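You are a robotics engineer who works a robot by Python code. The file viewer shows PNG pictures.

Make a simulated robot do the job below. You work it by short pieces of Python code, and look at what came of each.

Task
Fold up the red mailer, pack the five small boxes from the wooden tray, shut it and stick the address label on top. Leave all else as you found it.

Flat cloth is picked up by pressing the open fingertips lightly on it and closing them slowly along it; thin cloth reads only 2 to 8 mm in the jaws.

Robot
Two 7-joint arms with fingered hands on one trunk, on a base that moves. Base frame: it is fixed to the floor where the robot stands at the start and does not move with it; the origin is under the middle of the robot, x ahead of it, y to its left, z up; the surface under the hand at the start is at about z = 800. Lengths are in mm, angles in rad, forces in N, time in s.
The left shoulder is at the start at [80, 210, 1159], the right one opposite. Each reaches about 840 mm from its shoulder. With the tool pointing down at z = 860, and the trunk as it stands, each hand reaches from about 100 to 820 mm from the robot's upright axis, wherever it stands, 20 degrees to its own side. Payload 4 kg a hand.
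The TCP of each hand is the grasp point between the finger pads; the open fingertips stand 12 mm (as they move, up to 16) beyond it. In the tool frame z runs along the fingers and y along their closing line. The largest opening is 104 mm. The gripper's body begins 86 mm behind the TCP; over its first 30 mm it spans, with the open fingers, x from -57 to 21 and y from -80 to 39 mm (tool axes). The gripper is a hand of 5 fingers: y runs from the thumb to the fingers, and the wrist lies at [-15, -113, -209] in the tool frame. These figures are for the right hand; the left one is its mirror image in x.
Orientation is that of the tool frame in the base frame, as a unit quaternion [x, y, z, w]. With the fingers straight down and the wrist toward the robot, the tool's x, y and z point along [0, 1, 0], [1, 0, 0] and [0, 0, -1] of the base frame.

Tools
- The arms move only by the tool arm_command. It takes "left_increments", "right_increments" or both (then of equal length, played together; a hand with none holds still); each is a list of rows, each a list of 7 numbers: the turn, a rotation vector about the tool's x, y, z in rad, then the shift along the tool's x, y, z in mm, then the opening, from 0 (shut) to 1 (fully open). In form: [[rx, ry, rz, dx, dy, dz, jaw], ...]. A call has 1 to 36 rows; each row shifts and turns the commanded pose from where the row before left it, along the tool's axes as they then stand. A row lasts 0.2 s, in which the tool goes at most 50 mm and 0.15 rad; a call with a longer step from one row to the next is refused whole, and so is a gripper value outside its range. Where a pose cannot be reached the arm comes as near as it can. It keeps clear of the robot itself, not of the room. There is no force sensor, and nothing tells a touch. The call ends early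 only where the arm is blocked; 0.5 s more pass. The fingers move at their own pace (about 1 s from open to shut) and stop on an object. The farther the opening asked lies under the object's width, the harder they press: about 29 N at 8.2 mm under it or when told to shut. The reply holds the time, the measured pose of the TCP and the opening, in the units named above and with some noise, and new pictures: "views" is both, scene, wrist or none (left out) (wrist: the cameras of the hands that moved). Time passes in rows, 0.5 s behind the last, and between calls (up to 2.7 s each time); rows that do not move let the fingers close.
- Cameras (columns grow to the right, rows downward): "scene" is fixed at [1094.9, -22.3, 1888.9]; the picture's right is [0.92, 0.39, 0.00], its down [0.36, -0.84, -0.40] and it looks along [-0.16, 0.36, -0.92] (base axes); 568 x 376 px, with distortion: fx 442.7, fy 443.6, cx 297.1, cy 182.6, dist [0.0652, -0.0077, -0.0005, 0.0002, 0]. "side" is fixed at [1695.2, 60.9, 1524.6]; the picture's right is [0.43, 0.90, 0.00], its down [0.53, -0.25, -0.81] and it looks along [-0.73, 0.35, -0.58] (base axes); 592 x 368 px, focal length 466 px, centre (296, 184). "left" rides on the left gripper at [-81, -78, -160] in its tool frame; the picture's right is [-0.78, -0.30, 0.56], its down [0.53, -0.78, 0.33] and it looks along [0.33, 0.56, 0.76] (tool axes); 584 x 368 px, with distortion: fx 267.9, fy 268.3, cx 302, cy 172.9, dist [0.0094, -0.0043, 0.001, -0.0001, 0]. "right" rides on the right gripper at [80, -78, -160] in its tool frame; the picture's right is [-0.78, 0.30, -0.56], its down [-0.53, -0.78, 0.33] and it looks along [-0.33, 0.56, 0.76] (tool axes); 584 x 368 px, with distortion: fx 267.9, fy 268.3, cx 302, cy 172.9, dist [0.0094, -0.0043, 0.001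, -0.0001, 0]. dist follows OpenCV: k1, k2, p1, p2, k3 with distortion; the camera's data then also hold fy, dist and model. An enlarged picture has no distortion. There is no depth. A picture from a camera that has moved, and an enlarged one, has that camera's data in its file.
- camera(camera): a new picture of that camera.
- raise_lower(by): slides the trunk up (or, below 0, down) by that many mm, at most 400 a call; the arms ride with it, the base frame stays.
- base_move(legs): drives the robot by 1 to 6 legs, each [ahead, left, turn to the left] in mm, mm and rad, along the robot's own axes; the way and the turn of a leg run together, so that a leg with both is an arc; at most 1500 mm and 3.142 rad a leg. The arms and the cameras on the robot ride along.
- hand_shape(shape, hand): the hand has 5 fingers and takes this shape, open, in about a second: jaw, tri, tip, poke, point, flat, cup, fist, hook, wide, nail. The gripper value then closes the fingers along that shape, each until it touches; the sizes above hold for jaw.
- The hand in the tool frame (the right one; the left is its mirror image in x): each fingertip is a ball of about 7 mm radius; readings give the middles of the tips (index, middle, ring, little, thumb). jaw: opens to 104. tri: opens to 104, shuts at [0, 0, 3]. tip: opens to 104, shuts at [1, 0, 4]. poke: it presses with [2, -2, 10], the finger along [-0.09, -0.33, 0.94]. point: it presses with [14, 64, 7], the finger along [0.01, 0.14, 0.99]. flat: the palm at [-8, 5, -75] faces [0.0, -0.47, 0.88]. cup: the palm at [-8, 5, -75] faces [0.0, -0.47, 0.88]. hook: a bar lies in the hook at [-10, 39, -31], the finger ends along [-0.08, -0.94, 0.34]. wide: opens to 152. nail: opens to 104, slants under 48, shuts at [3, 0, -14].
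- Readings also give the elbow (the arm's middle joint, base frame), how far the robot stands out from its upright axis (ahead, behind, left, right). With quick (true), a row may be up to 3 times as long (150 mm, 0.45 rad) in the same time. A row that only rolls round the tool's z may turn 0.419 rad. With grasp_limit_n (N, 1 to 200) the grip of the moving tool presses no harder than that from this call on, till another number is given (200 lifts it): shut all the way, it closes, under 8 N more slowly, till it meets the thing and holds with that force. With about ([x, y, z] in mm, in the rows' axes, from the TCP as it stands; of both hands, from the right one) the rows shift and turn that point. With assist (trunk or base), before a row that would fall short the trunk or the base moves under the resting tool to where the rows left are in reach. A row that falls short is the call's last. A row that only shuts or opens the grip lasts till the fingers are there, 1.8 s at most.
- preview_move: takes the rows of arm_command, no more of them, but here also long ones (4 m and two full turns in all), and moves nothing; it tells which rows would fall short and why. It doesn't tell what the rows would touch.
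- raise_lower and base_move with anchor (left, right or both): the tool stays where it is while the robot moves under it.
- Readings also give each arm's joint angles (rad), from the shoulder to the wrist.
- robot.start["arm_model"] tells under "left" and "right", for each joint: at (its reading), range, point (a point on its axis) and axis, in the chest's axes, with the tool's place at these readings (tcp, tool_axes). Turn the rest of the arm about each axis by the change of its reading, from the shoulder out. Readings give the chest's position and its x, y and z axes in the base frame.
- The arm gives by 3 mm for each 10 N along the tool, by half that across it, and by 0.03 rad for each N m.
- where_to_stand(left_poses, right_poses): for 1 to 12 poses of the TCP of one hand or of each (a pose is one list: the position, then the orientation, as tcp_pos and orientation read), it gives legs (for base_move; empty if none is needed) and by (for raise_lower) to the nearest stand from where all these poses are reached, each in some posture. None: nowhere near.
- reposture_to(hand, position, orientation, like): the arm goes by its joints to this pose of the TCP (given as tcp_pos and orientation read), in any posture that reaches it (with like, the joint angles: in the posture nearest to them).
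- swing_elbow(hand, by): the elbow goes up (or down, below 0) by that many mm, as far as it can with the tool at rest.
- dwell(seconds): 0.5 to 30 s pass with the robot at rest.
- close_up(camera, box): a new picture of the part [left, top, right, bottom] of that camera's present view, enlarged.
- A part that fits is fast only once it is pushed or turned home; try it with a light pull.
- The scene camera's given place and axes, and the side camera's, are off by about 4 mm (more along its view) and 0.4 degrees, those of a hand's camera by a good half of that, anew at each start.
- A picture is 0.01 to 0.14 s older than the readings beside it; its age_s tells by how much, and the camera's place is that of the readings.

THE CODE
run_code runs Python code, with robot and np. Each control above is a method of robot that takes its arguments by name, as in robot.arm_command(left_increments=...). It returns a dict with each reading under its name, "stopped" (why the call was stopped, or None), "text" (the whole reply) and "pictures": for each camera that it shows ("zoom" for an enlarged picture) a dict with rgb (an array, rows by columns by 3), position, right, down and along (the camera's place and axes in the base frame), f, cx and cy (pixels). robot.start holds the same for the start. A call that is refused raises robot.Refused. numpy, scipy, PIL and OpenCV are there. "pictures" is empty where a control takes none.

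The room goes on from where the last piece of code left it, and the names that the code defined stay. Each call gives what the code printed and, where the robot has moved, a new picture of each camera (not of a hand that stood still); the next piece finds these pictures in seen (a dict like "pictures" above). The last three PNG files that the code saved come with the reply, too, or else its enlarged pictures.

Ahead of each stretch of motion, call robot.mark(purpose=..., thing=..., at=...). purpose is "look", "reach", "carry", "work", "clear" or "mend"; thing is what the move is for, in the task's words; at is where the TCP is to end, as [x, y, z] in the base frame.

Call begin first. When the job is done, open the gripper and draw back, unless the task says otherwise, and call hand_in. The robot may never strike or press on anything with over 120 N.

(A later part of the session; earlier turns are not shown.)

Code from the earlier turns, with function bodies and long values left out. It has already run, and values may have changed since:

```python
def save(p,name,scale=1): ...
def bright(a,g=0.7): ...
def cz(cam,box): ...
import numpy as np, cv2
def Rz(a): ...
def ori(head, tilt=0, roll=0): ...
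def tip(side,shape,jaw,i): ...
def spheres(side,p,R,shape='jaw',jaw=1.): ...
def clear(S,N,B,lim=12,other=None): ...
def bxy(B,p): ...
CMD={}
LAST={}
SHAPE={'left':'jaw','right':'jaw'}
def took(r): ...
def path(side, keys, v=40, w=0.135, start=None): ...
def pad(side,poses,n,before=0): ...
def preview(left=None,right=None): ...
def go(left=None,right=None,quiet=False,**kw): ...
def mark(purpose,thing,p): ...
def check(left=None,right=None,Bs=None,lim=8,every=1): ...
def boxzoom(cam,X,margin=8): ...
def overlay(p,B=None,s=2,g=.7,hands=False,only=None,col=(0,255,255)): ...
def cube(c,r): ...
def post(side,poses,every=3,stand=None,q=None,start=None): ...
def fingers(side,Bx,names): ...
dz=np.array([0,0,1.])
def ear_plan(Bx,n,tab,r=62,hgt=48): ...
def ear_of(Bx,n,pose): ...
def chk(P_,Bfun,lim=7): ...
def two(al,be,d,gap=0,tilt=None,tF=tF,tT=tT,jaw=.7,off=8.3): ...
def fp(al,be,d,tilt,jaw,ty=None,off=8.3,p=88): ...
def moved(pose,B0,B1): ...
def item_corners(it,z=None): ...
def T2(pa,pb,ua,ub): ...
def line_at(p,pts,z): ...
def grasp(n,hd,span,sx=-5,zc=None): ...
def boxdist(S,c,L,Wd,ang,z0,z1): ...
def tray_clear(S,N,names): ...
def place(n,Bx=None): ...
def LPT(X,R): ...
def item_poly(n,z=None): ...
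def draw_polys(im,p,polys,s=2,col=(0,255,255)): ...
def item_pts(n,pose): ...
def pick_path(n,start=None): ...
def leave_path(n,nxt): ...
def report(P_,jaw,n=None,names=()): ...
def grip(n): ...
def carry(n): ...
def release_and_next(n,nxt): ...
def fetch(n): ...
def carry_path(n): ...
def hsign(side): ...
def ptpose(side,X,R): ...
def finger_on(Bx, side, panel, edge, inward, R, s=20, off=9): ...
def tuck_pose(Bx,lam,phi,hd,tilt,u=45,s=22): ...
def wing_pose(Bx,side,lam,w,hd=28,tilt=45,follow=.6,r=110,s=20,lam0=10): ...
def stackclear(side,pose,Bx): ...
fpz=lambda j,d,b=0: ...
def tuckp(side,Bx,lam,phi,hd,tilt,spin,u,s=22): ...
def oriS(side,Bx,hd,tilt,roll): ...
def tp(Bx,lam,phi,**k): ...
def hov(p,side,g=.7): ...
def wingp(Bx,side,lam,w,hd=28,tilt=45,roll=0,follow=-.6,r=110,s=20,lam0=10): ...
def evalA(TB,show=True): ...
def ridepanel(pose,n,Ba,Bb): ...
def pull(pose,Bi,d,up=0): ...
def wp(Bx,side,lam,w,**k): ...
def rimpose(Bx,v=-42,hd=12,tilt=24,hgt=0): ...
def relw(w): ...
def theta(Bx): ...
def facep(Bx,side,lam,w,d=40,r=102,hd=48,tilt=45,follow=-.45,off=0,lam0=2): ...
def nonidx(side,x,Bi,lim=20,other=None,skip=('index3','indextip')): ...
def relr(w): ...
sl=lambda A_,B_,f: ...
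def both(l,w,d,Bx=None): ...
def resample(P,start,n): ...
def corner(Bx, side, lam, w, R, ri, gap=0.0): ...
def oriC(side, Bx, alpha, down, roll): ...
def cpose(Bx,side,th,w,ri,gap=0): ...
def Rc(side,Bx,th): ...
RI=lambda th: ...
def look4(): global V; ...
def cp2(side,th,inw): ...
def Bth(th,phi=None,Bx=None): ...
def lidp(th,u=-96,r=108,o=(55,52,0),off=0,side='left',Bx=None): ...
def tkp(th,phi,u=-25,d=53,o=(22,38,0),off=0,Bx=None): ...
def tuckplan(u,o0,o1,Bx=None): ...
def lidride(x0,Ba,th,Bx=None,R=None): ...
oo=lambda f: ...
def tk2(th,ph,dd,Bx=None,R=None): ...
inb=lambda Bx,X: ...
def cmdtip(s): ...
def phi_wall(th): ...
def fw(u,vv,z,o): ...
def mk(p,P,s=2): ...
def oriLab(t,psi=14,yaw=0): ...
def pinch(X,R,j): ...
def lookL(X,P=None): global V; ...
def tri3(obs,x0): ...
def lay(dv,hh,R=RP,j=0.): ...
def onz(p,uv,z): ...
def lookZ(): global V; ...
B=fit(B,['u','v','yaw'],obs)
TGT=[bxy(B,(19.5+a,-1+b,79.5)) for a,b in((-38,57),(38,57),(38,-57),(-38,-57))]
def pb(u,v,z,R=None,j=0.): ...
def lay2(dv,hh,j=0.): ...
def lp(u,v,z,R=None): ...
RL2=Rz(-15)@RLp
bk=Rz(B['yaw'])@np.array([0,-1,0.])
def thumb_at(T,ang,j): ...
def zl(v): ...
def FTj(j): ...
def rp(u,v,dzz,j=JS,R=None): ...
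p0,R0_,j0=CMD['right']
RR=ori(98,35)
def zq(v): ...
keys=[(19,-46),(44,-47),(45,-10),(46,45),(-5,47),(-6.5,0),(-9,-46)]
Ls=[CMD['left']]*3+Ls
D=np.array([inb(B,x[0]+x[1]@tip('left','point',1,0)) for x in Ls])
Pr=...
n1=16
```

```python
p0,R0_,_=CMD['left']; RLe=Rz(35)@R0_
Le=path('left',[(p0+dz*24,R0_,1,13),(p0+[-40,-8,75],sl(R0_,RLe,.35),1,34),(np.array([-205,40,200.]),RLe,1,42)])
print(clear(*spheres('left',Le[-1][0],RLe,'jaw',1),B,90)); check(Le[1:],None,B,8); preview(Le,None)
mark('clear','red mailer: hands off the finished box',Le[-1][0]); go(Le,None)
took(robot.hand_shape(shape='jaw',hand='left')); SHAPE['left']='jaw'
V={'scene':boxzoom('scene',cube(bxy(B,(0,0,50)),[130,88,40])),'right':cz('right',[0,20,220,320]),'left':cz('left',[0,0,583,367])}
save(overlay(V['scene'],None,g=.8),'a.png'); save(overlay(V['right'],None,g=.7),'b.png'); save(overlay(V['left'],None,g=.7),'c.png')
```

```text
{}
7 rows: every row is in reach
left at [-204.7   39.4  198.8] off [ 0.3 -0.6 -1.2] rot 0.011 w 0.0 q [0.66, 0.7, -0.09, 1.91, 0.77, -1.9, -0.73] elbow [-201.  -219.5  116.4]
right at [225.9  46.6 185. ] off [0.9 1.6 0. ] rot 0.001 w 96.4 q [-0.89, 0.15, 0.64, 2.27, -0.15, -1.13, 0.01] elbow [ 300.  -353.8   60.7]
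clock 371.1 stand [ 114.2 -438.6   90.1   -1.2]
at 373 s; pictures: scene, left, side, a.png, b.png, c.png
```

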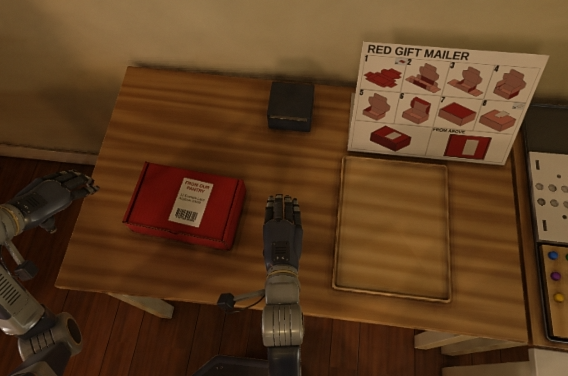

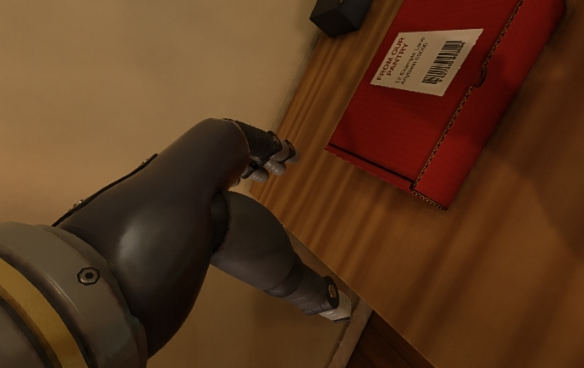

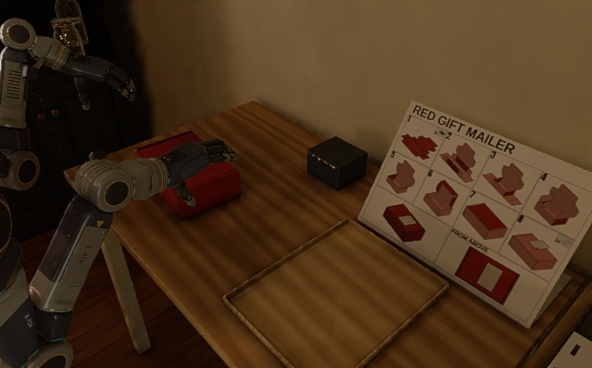

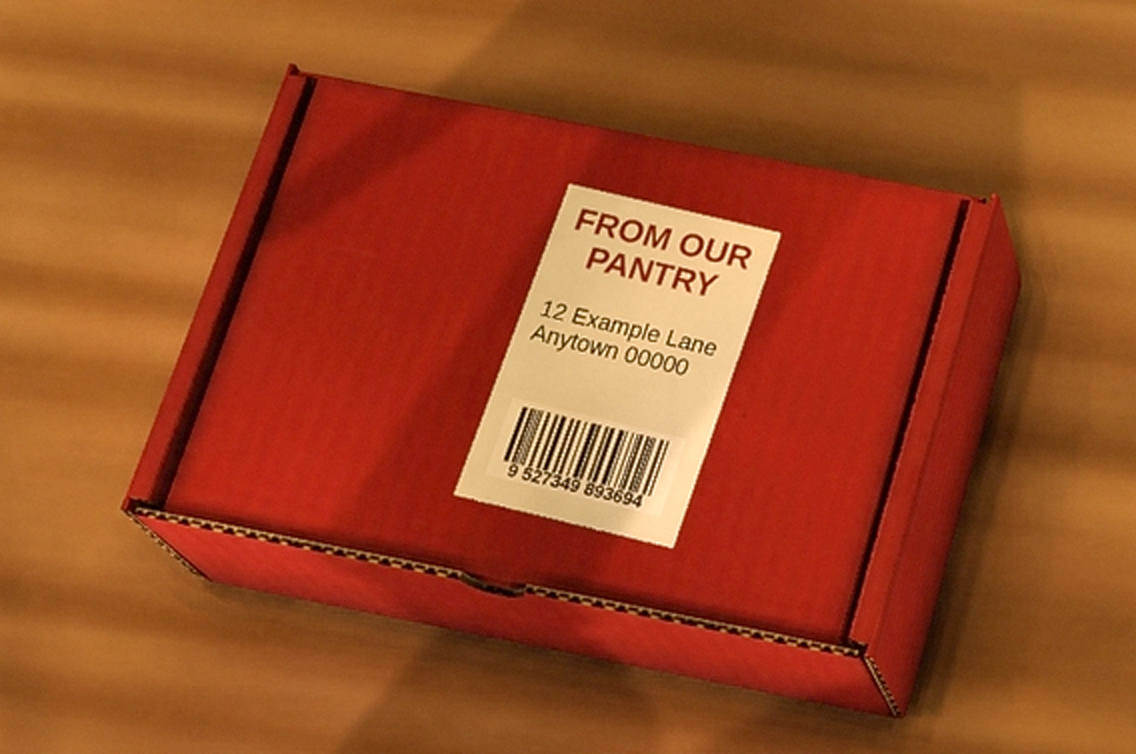

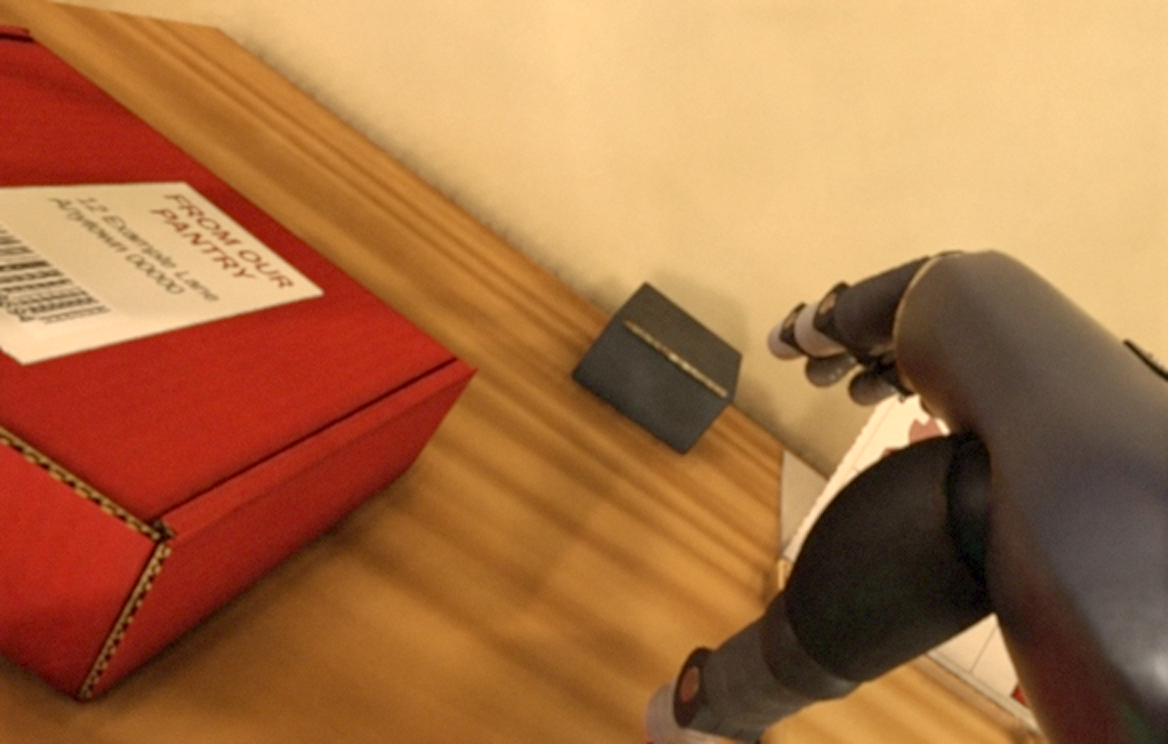

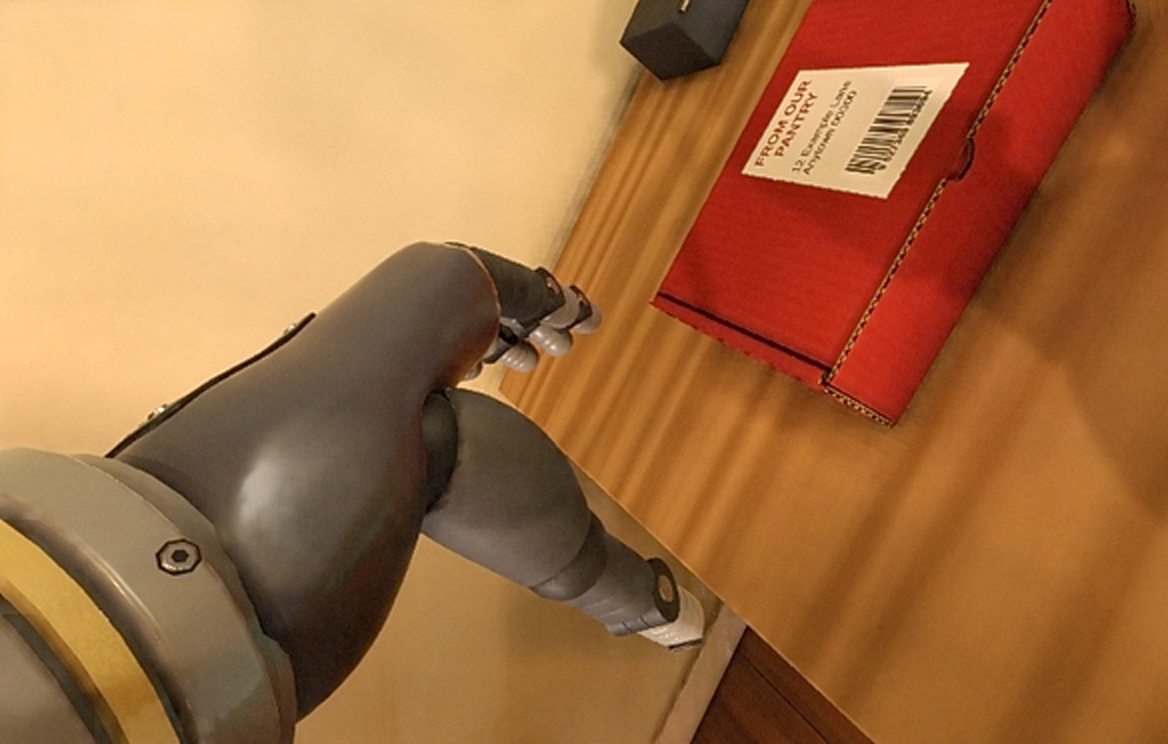

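```python
a_,r_,l_=V['scene'],V['right'],V['left']
C=[tri3([(a_,(569,183)),(r_,(186,182)),(l_,(741,173))],[0,180,80]),tri3([(a_,(781,232)),(r_,(324,293)),(l_,(799,70))],[0,180,80]),tri3([(a_,(673,548)),(r_,(20,364)),(l_,(970,62))],[0,100,80]),tri3([(a_,(453,494)),(l_,(886,198))],[0,100,80])]
for X,e in C: print(inb(B,X),round(e,1))
print('centre',inb(B,np.mean([c[0] for c in C],0)))
s0=robot.start['pictures']; n1_=robot.camera(camera='scene')['pictures']['scene']['rgb']; n2_=robot.camera(camera='side')['pictures']['side']['rgb']
save(cv2.resize(np.vstack([bright(s0['scene']['rgb'],.7),bright(n1_,.7)]),None,fx=2,fy=2,interpolation=cv2.INTER_CUBIC),'a.png')
save(cv2.resize(np.vstack([bright(s0['side']['rgb'],.7),bright(n2_,.7)]),None,fx=2,fy=2,interpolation=cv2.INTER_CUBIC),'b.png')
print(LAST['left_width'],LAST['right_width'])
```

```text
[-17.9  55.8  82. ] 1.5
[58.  52.5 82. ] 1.3
[ 53.3 -61.9  78.4] 1.4
[-22.2 -57.1  76.9] 0.2
centre [17.8 -2.7 79.8]
94.7 96.4
at 375 s; pictures: a.png, b.png
```

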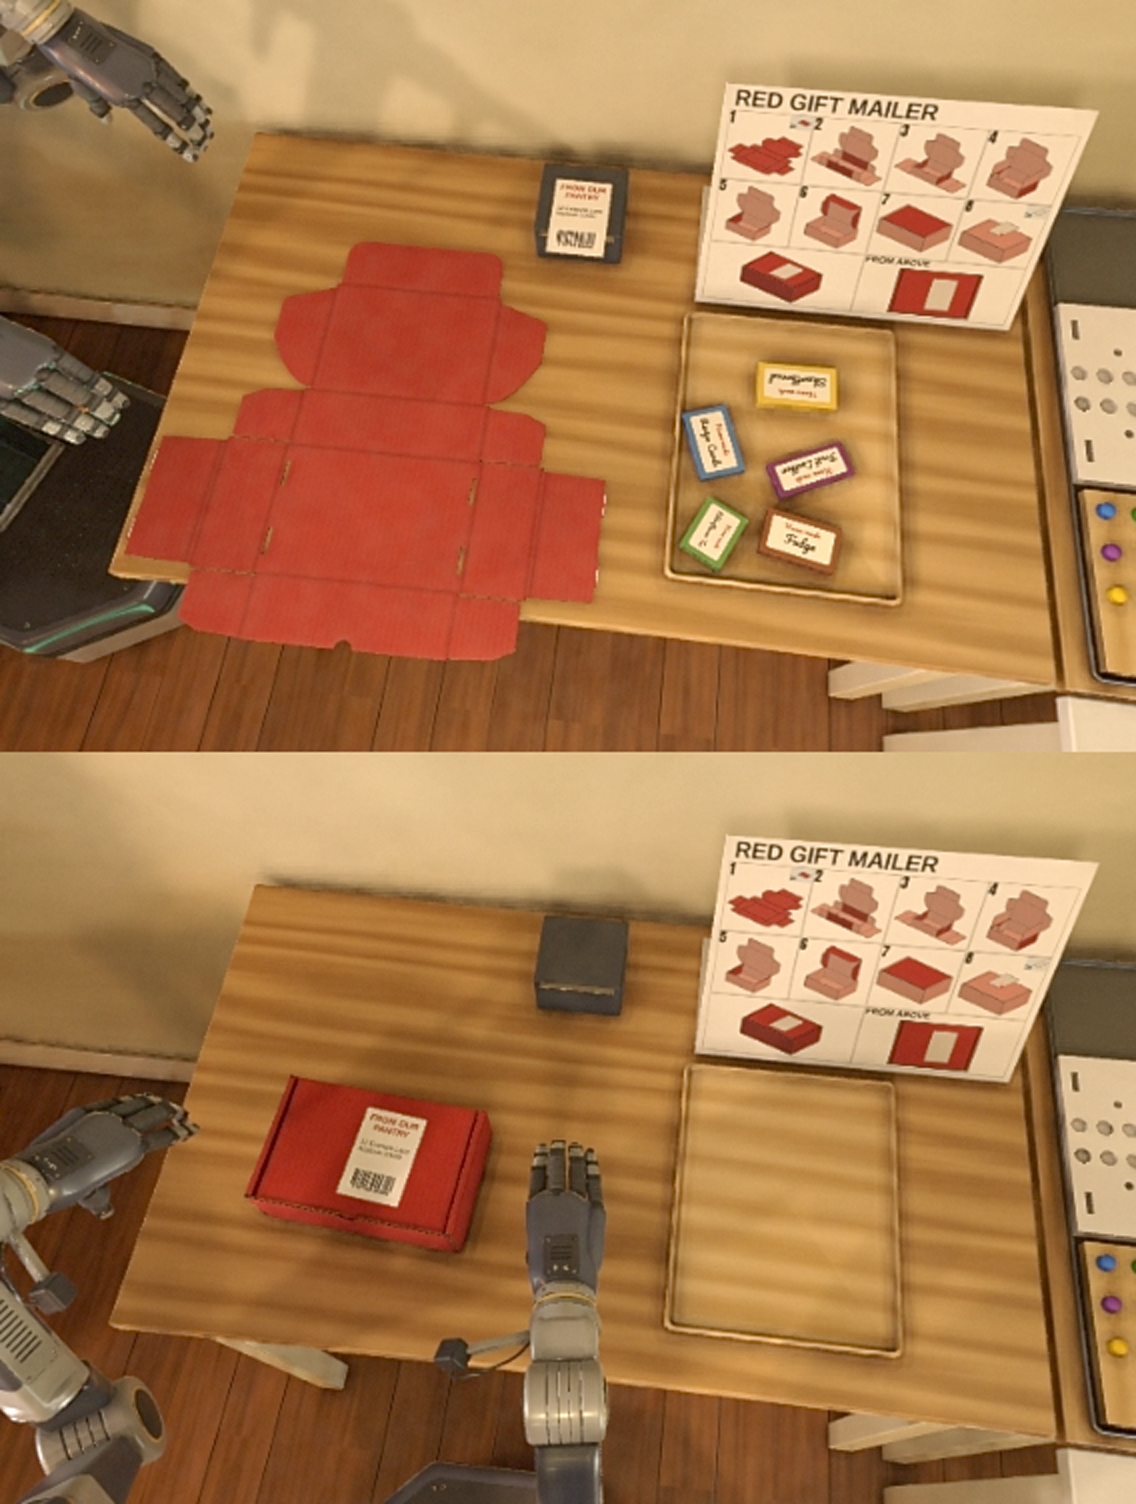

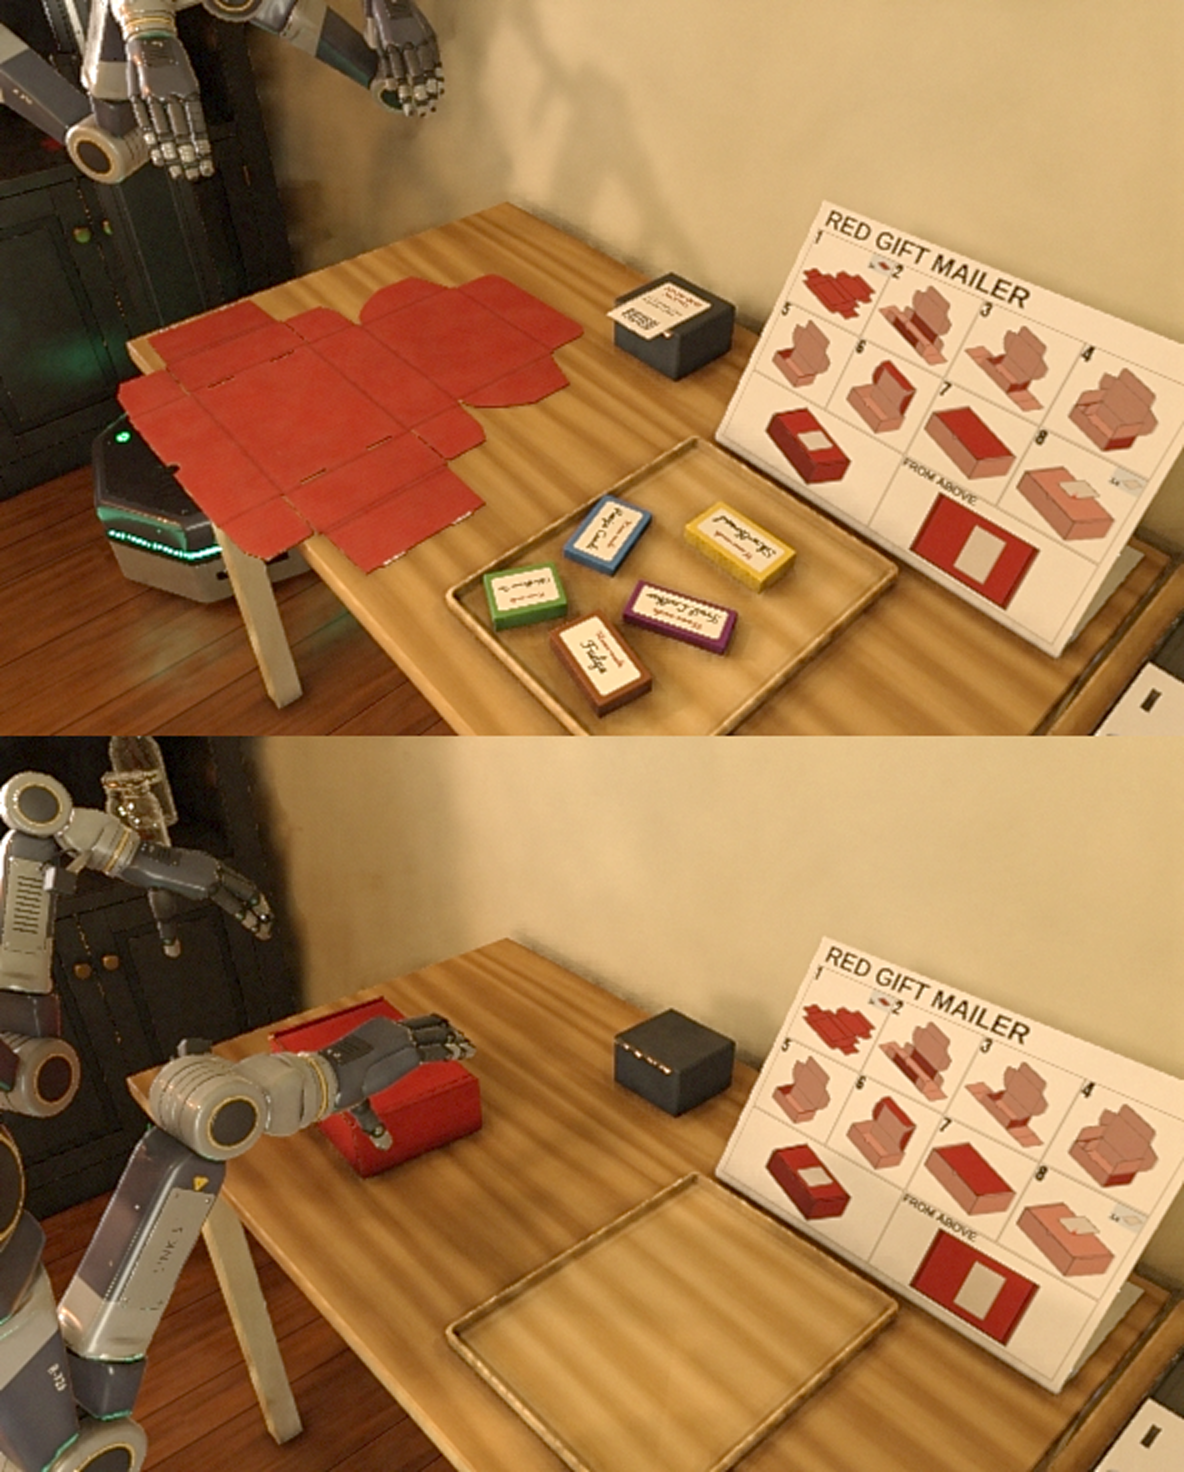

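```python
print('box back right corner',inb(B,tri3([(a_,(998,196)),(r_,(476,371))],[100,200,80])[0]),'back left',inb(B,tri3([(a_,(289,65)),(l_,(649,303))],[-100,200,80])[0]))
save(overlay(cz('right',[35,80,150,150]),None,g=.7),'a.png'); save(overlay(cz('left',[355,15,500,108]),None,g=.7),'b.png')
save(overlay(boxzoom('scene',cube(bxy(B,(19,0,79)),[46,64,2]),2),None,g=.8),'c.png')
```

```text
box back right corner [125.6  81.6  78.3] back left [-126.3   80.7   80.4]
at 379 s; pictures: a.png, b.png, c.png
```

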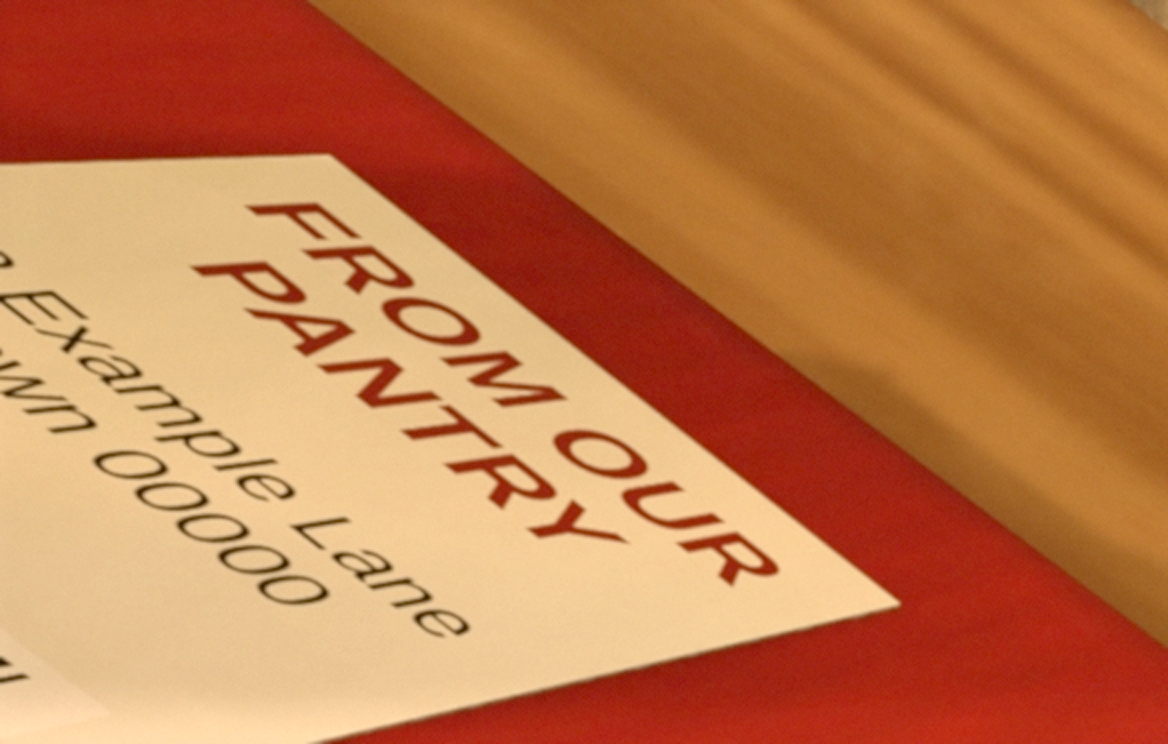

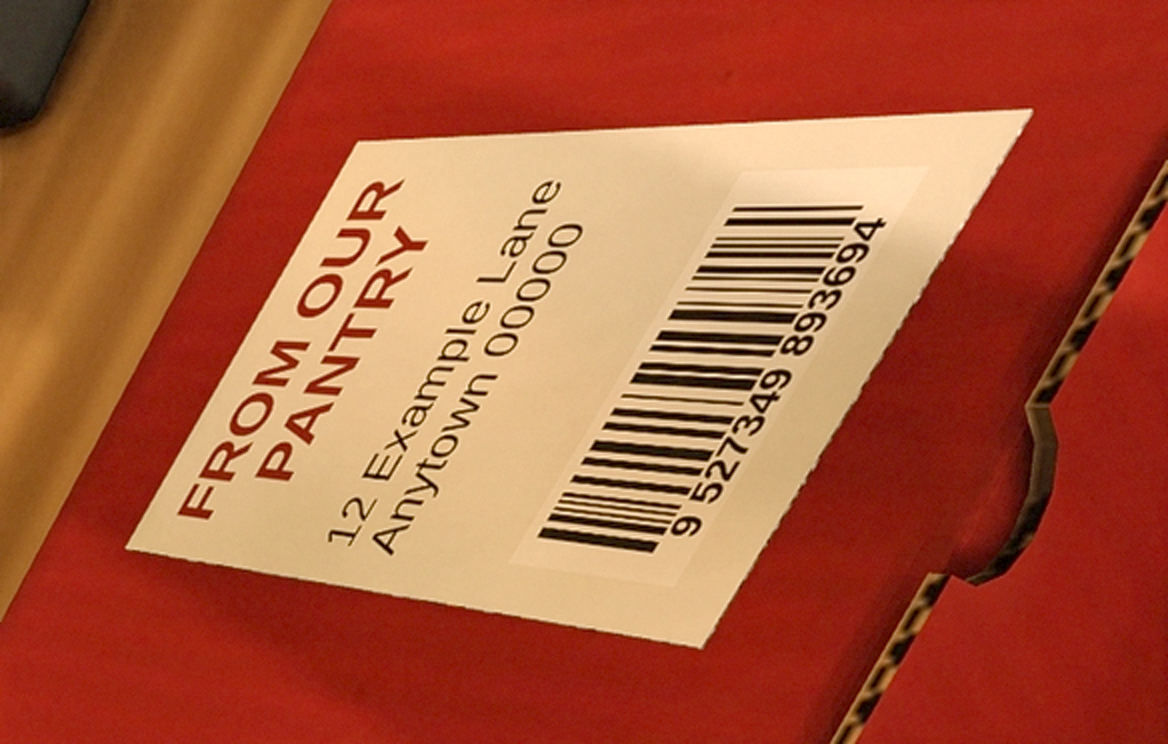

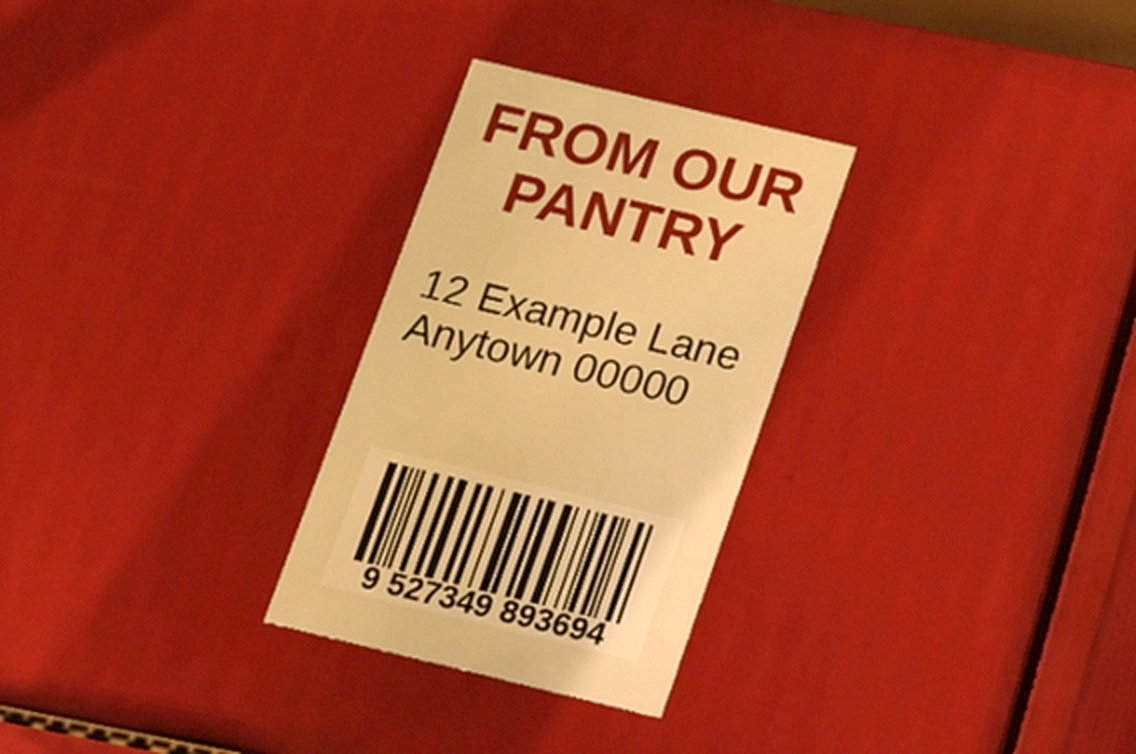

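Request:
hand_in()

```text
Handed in.
```

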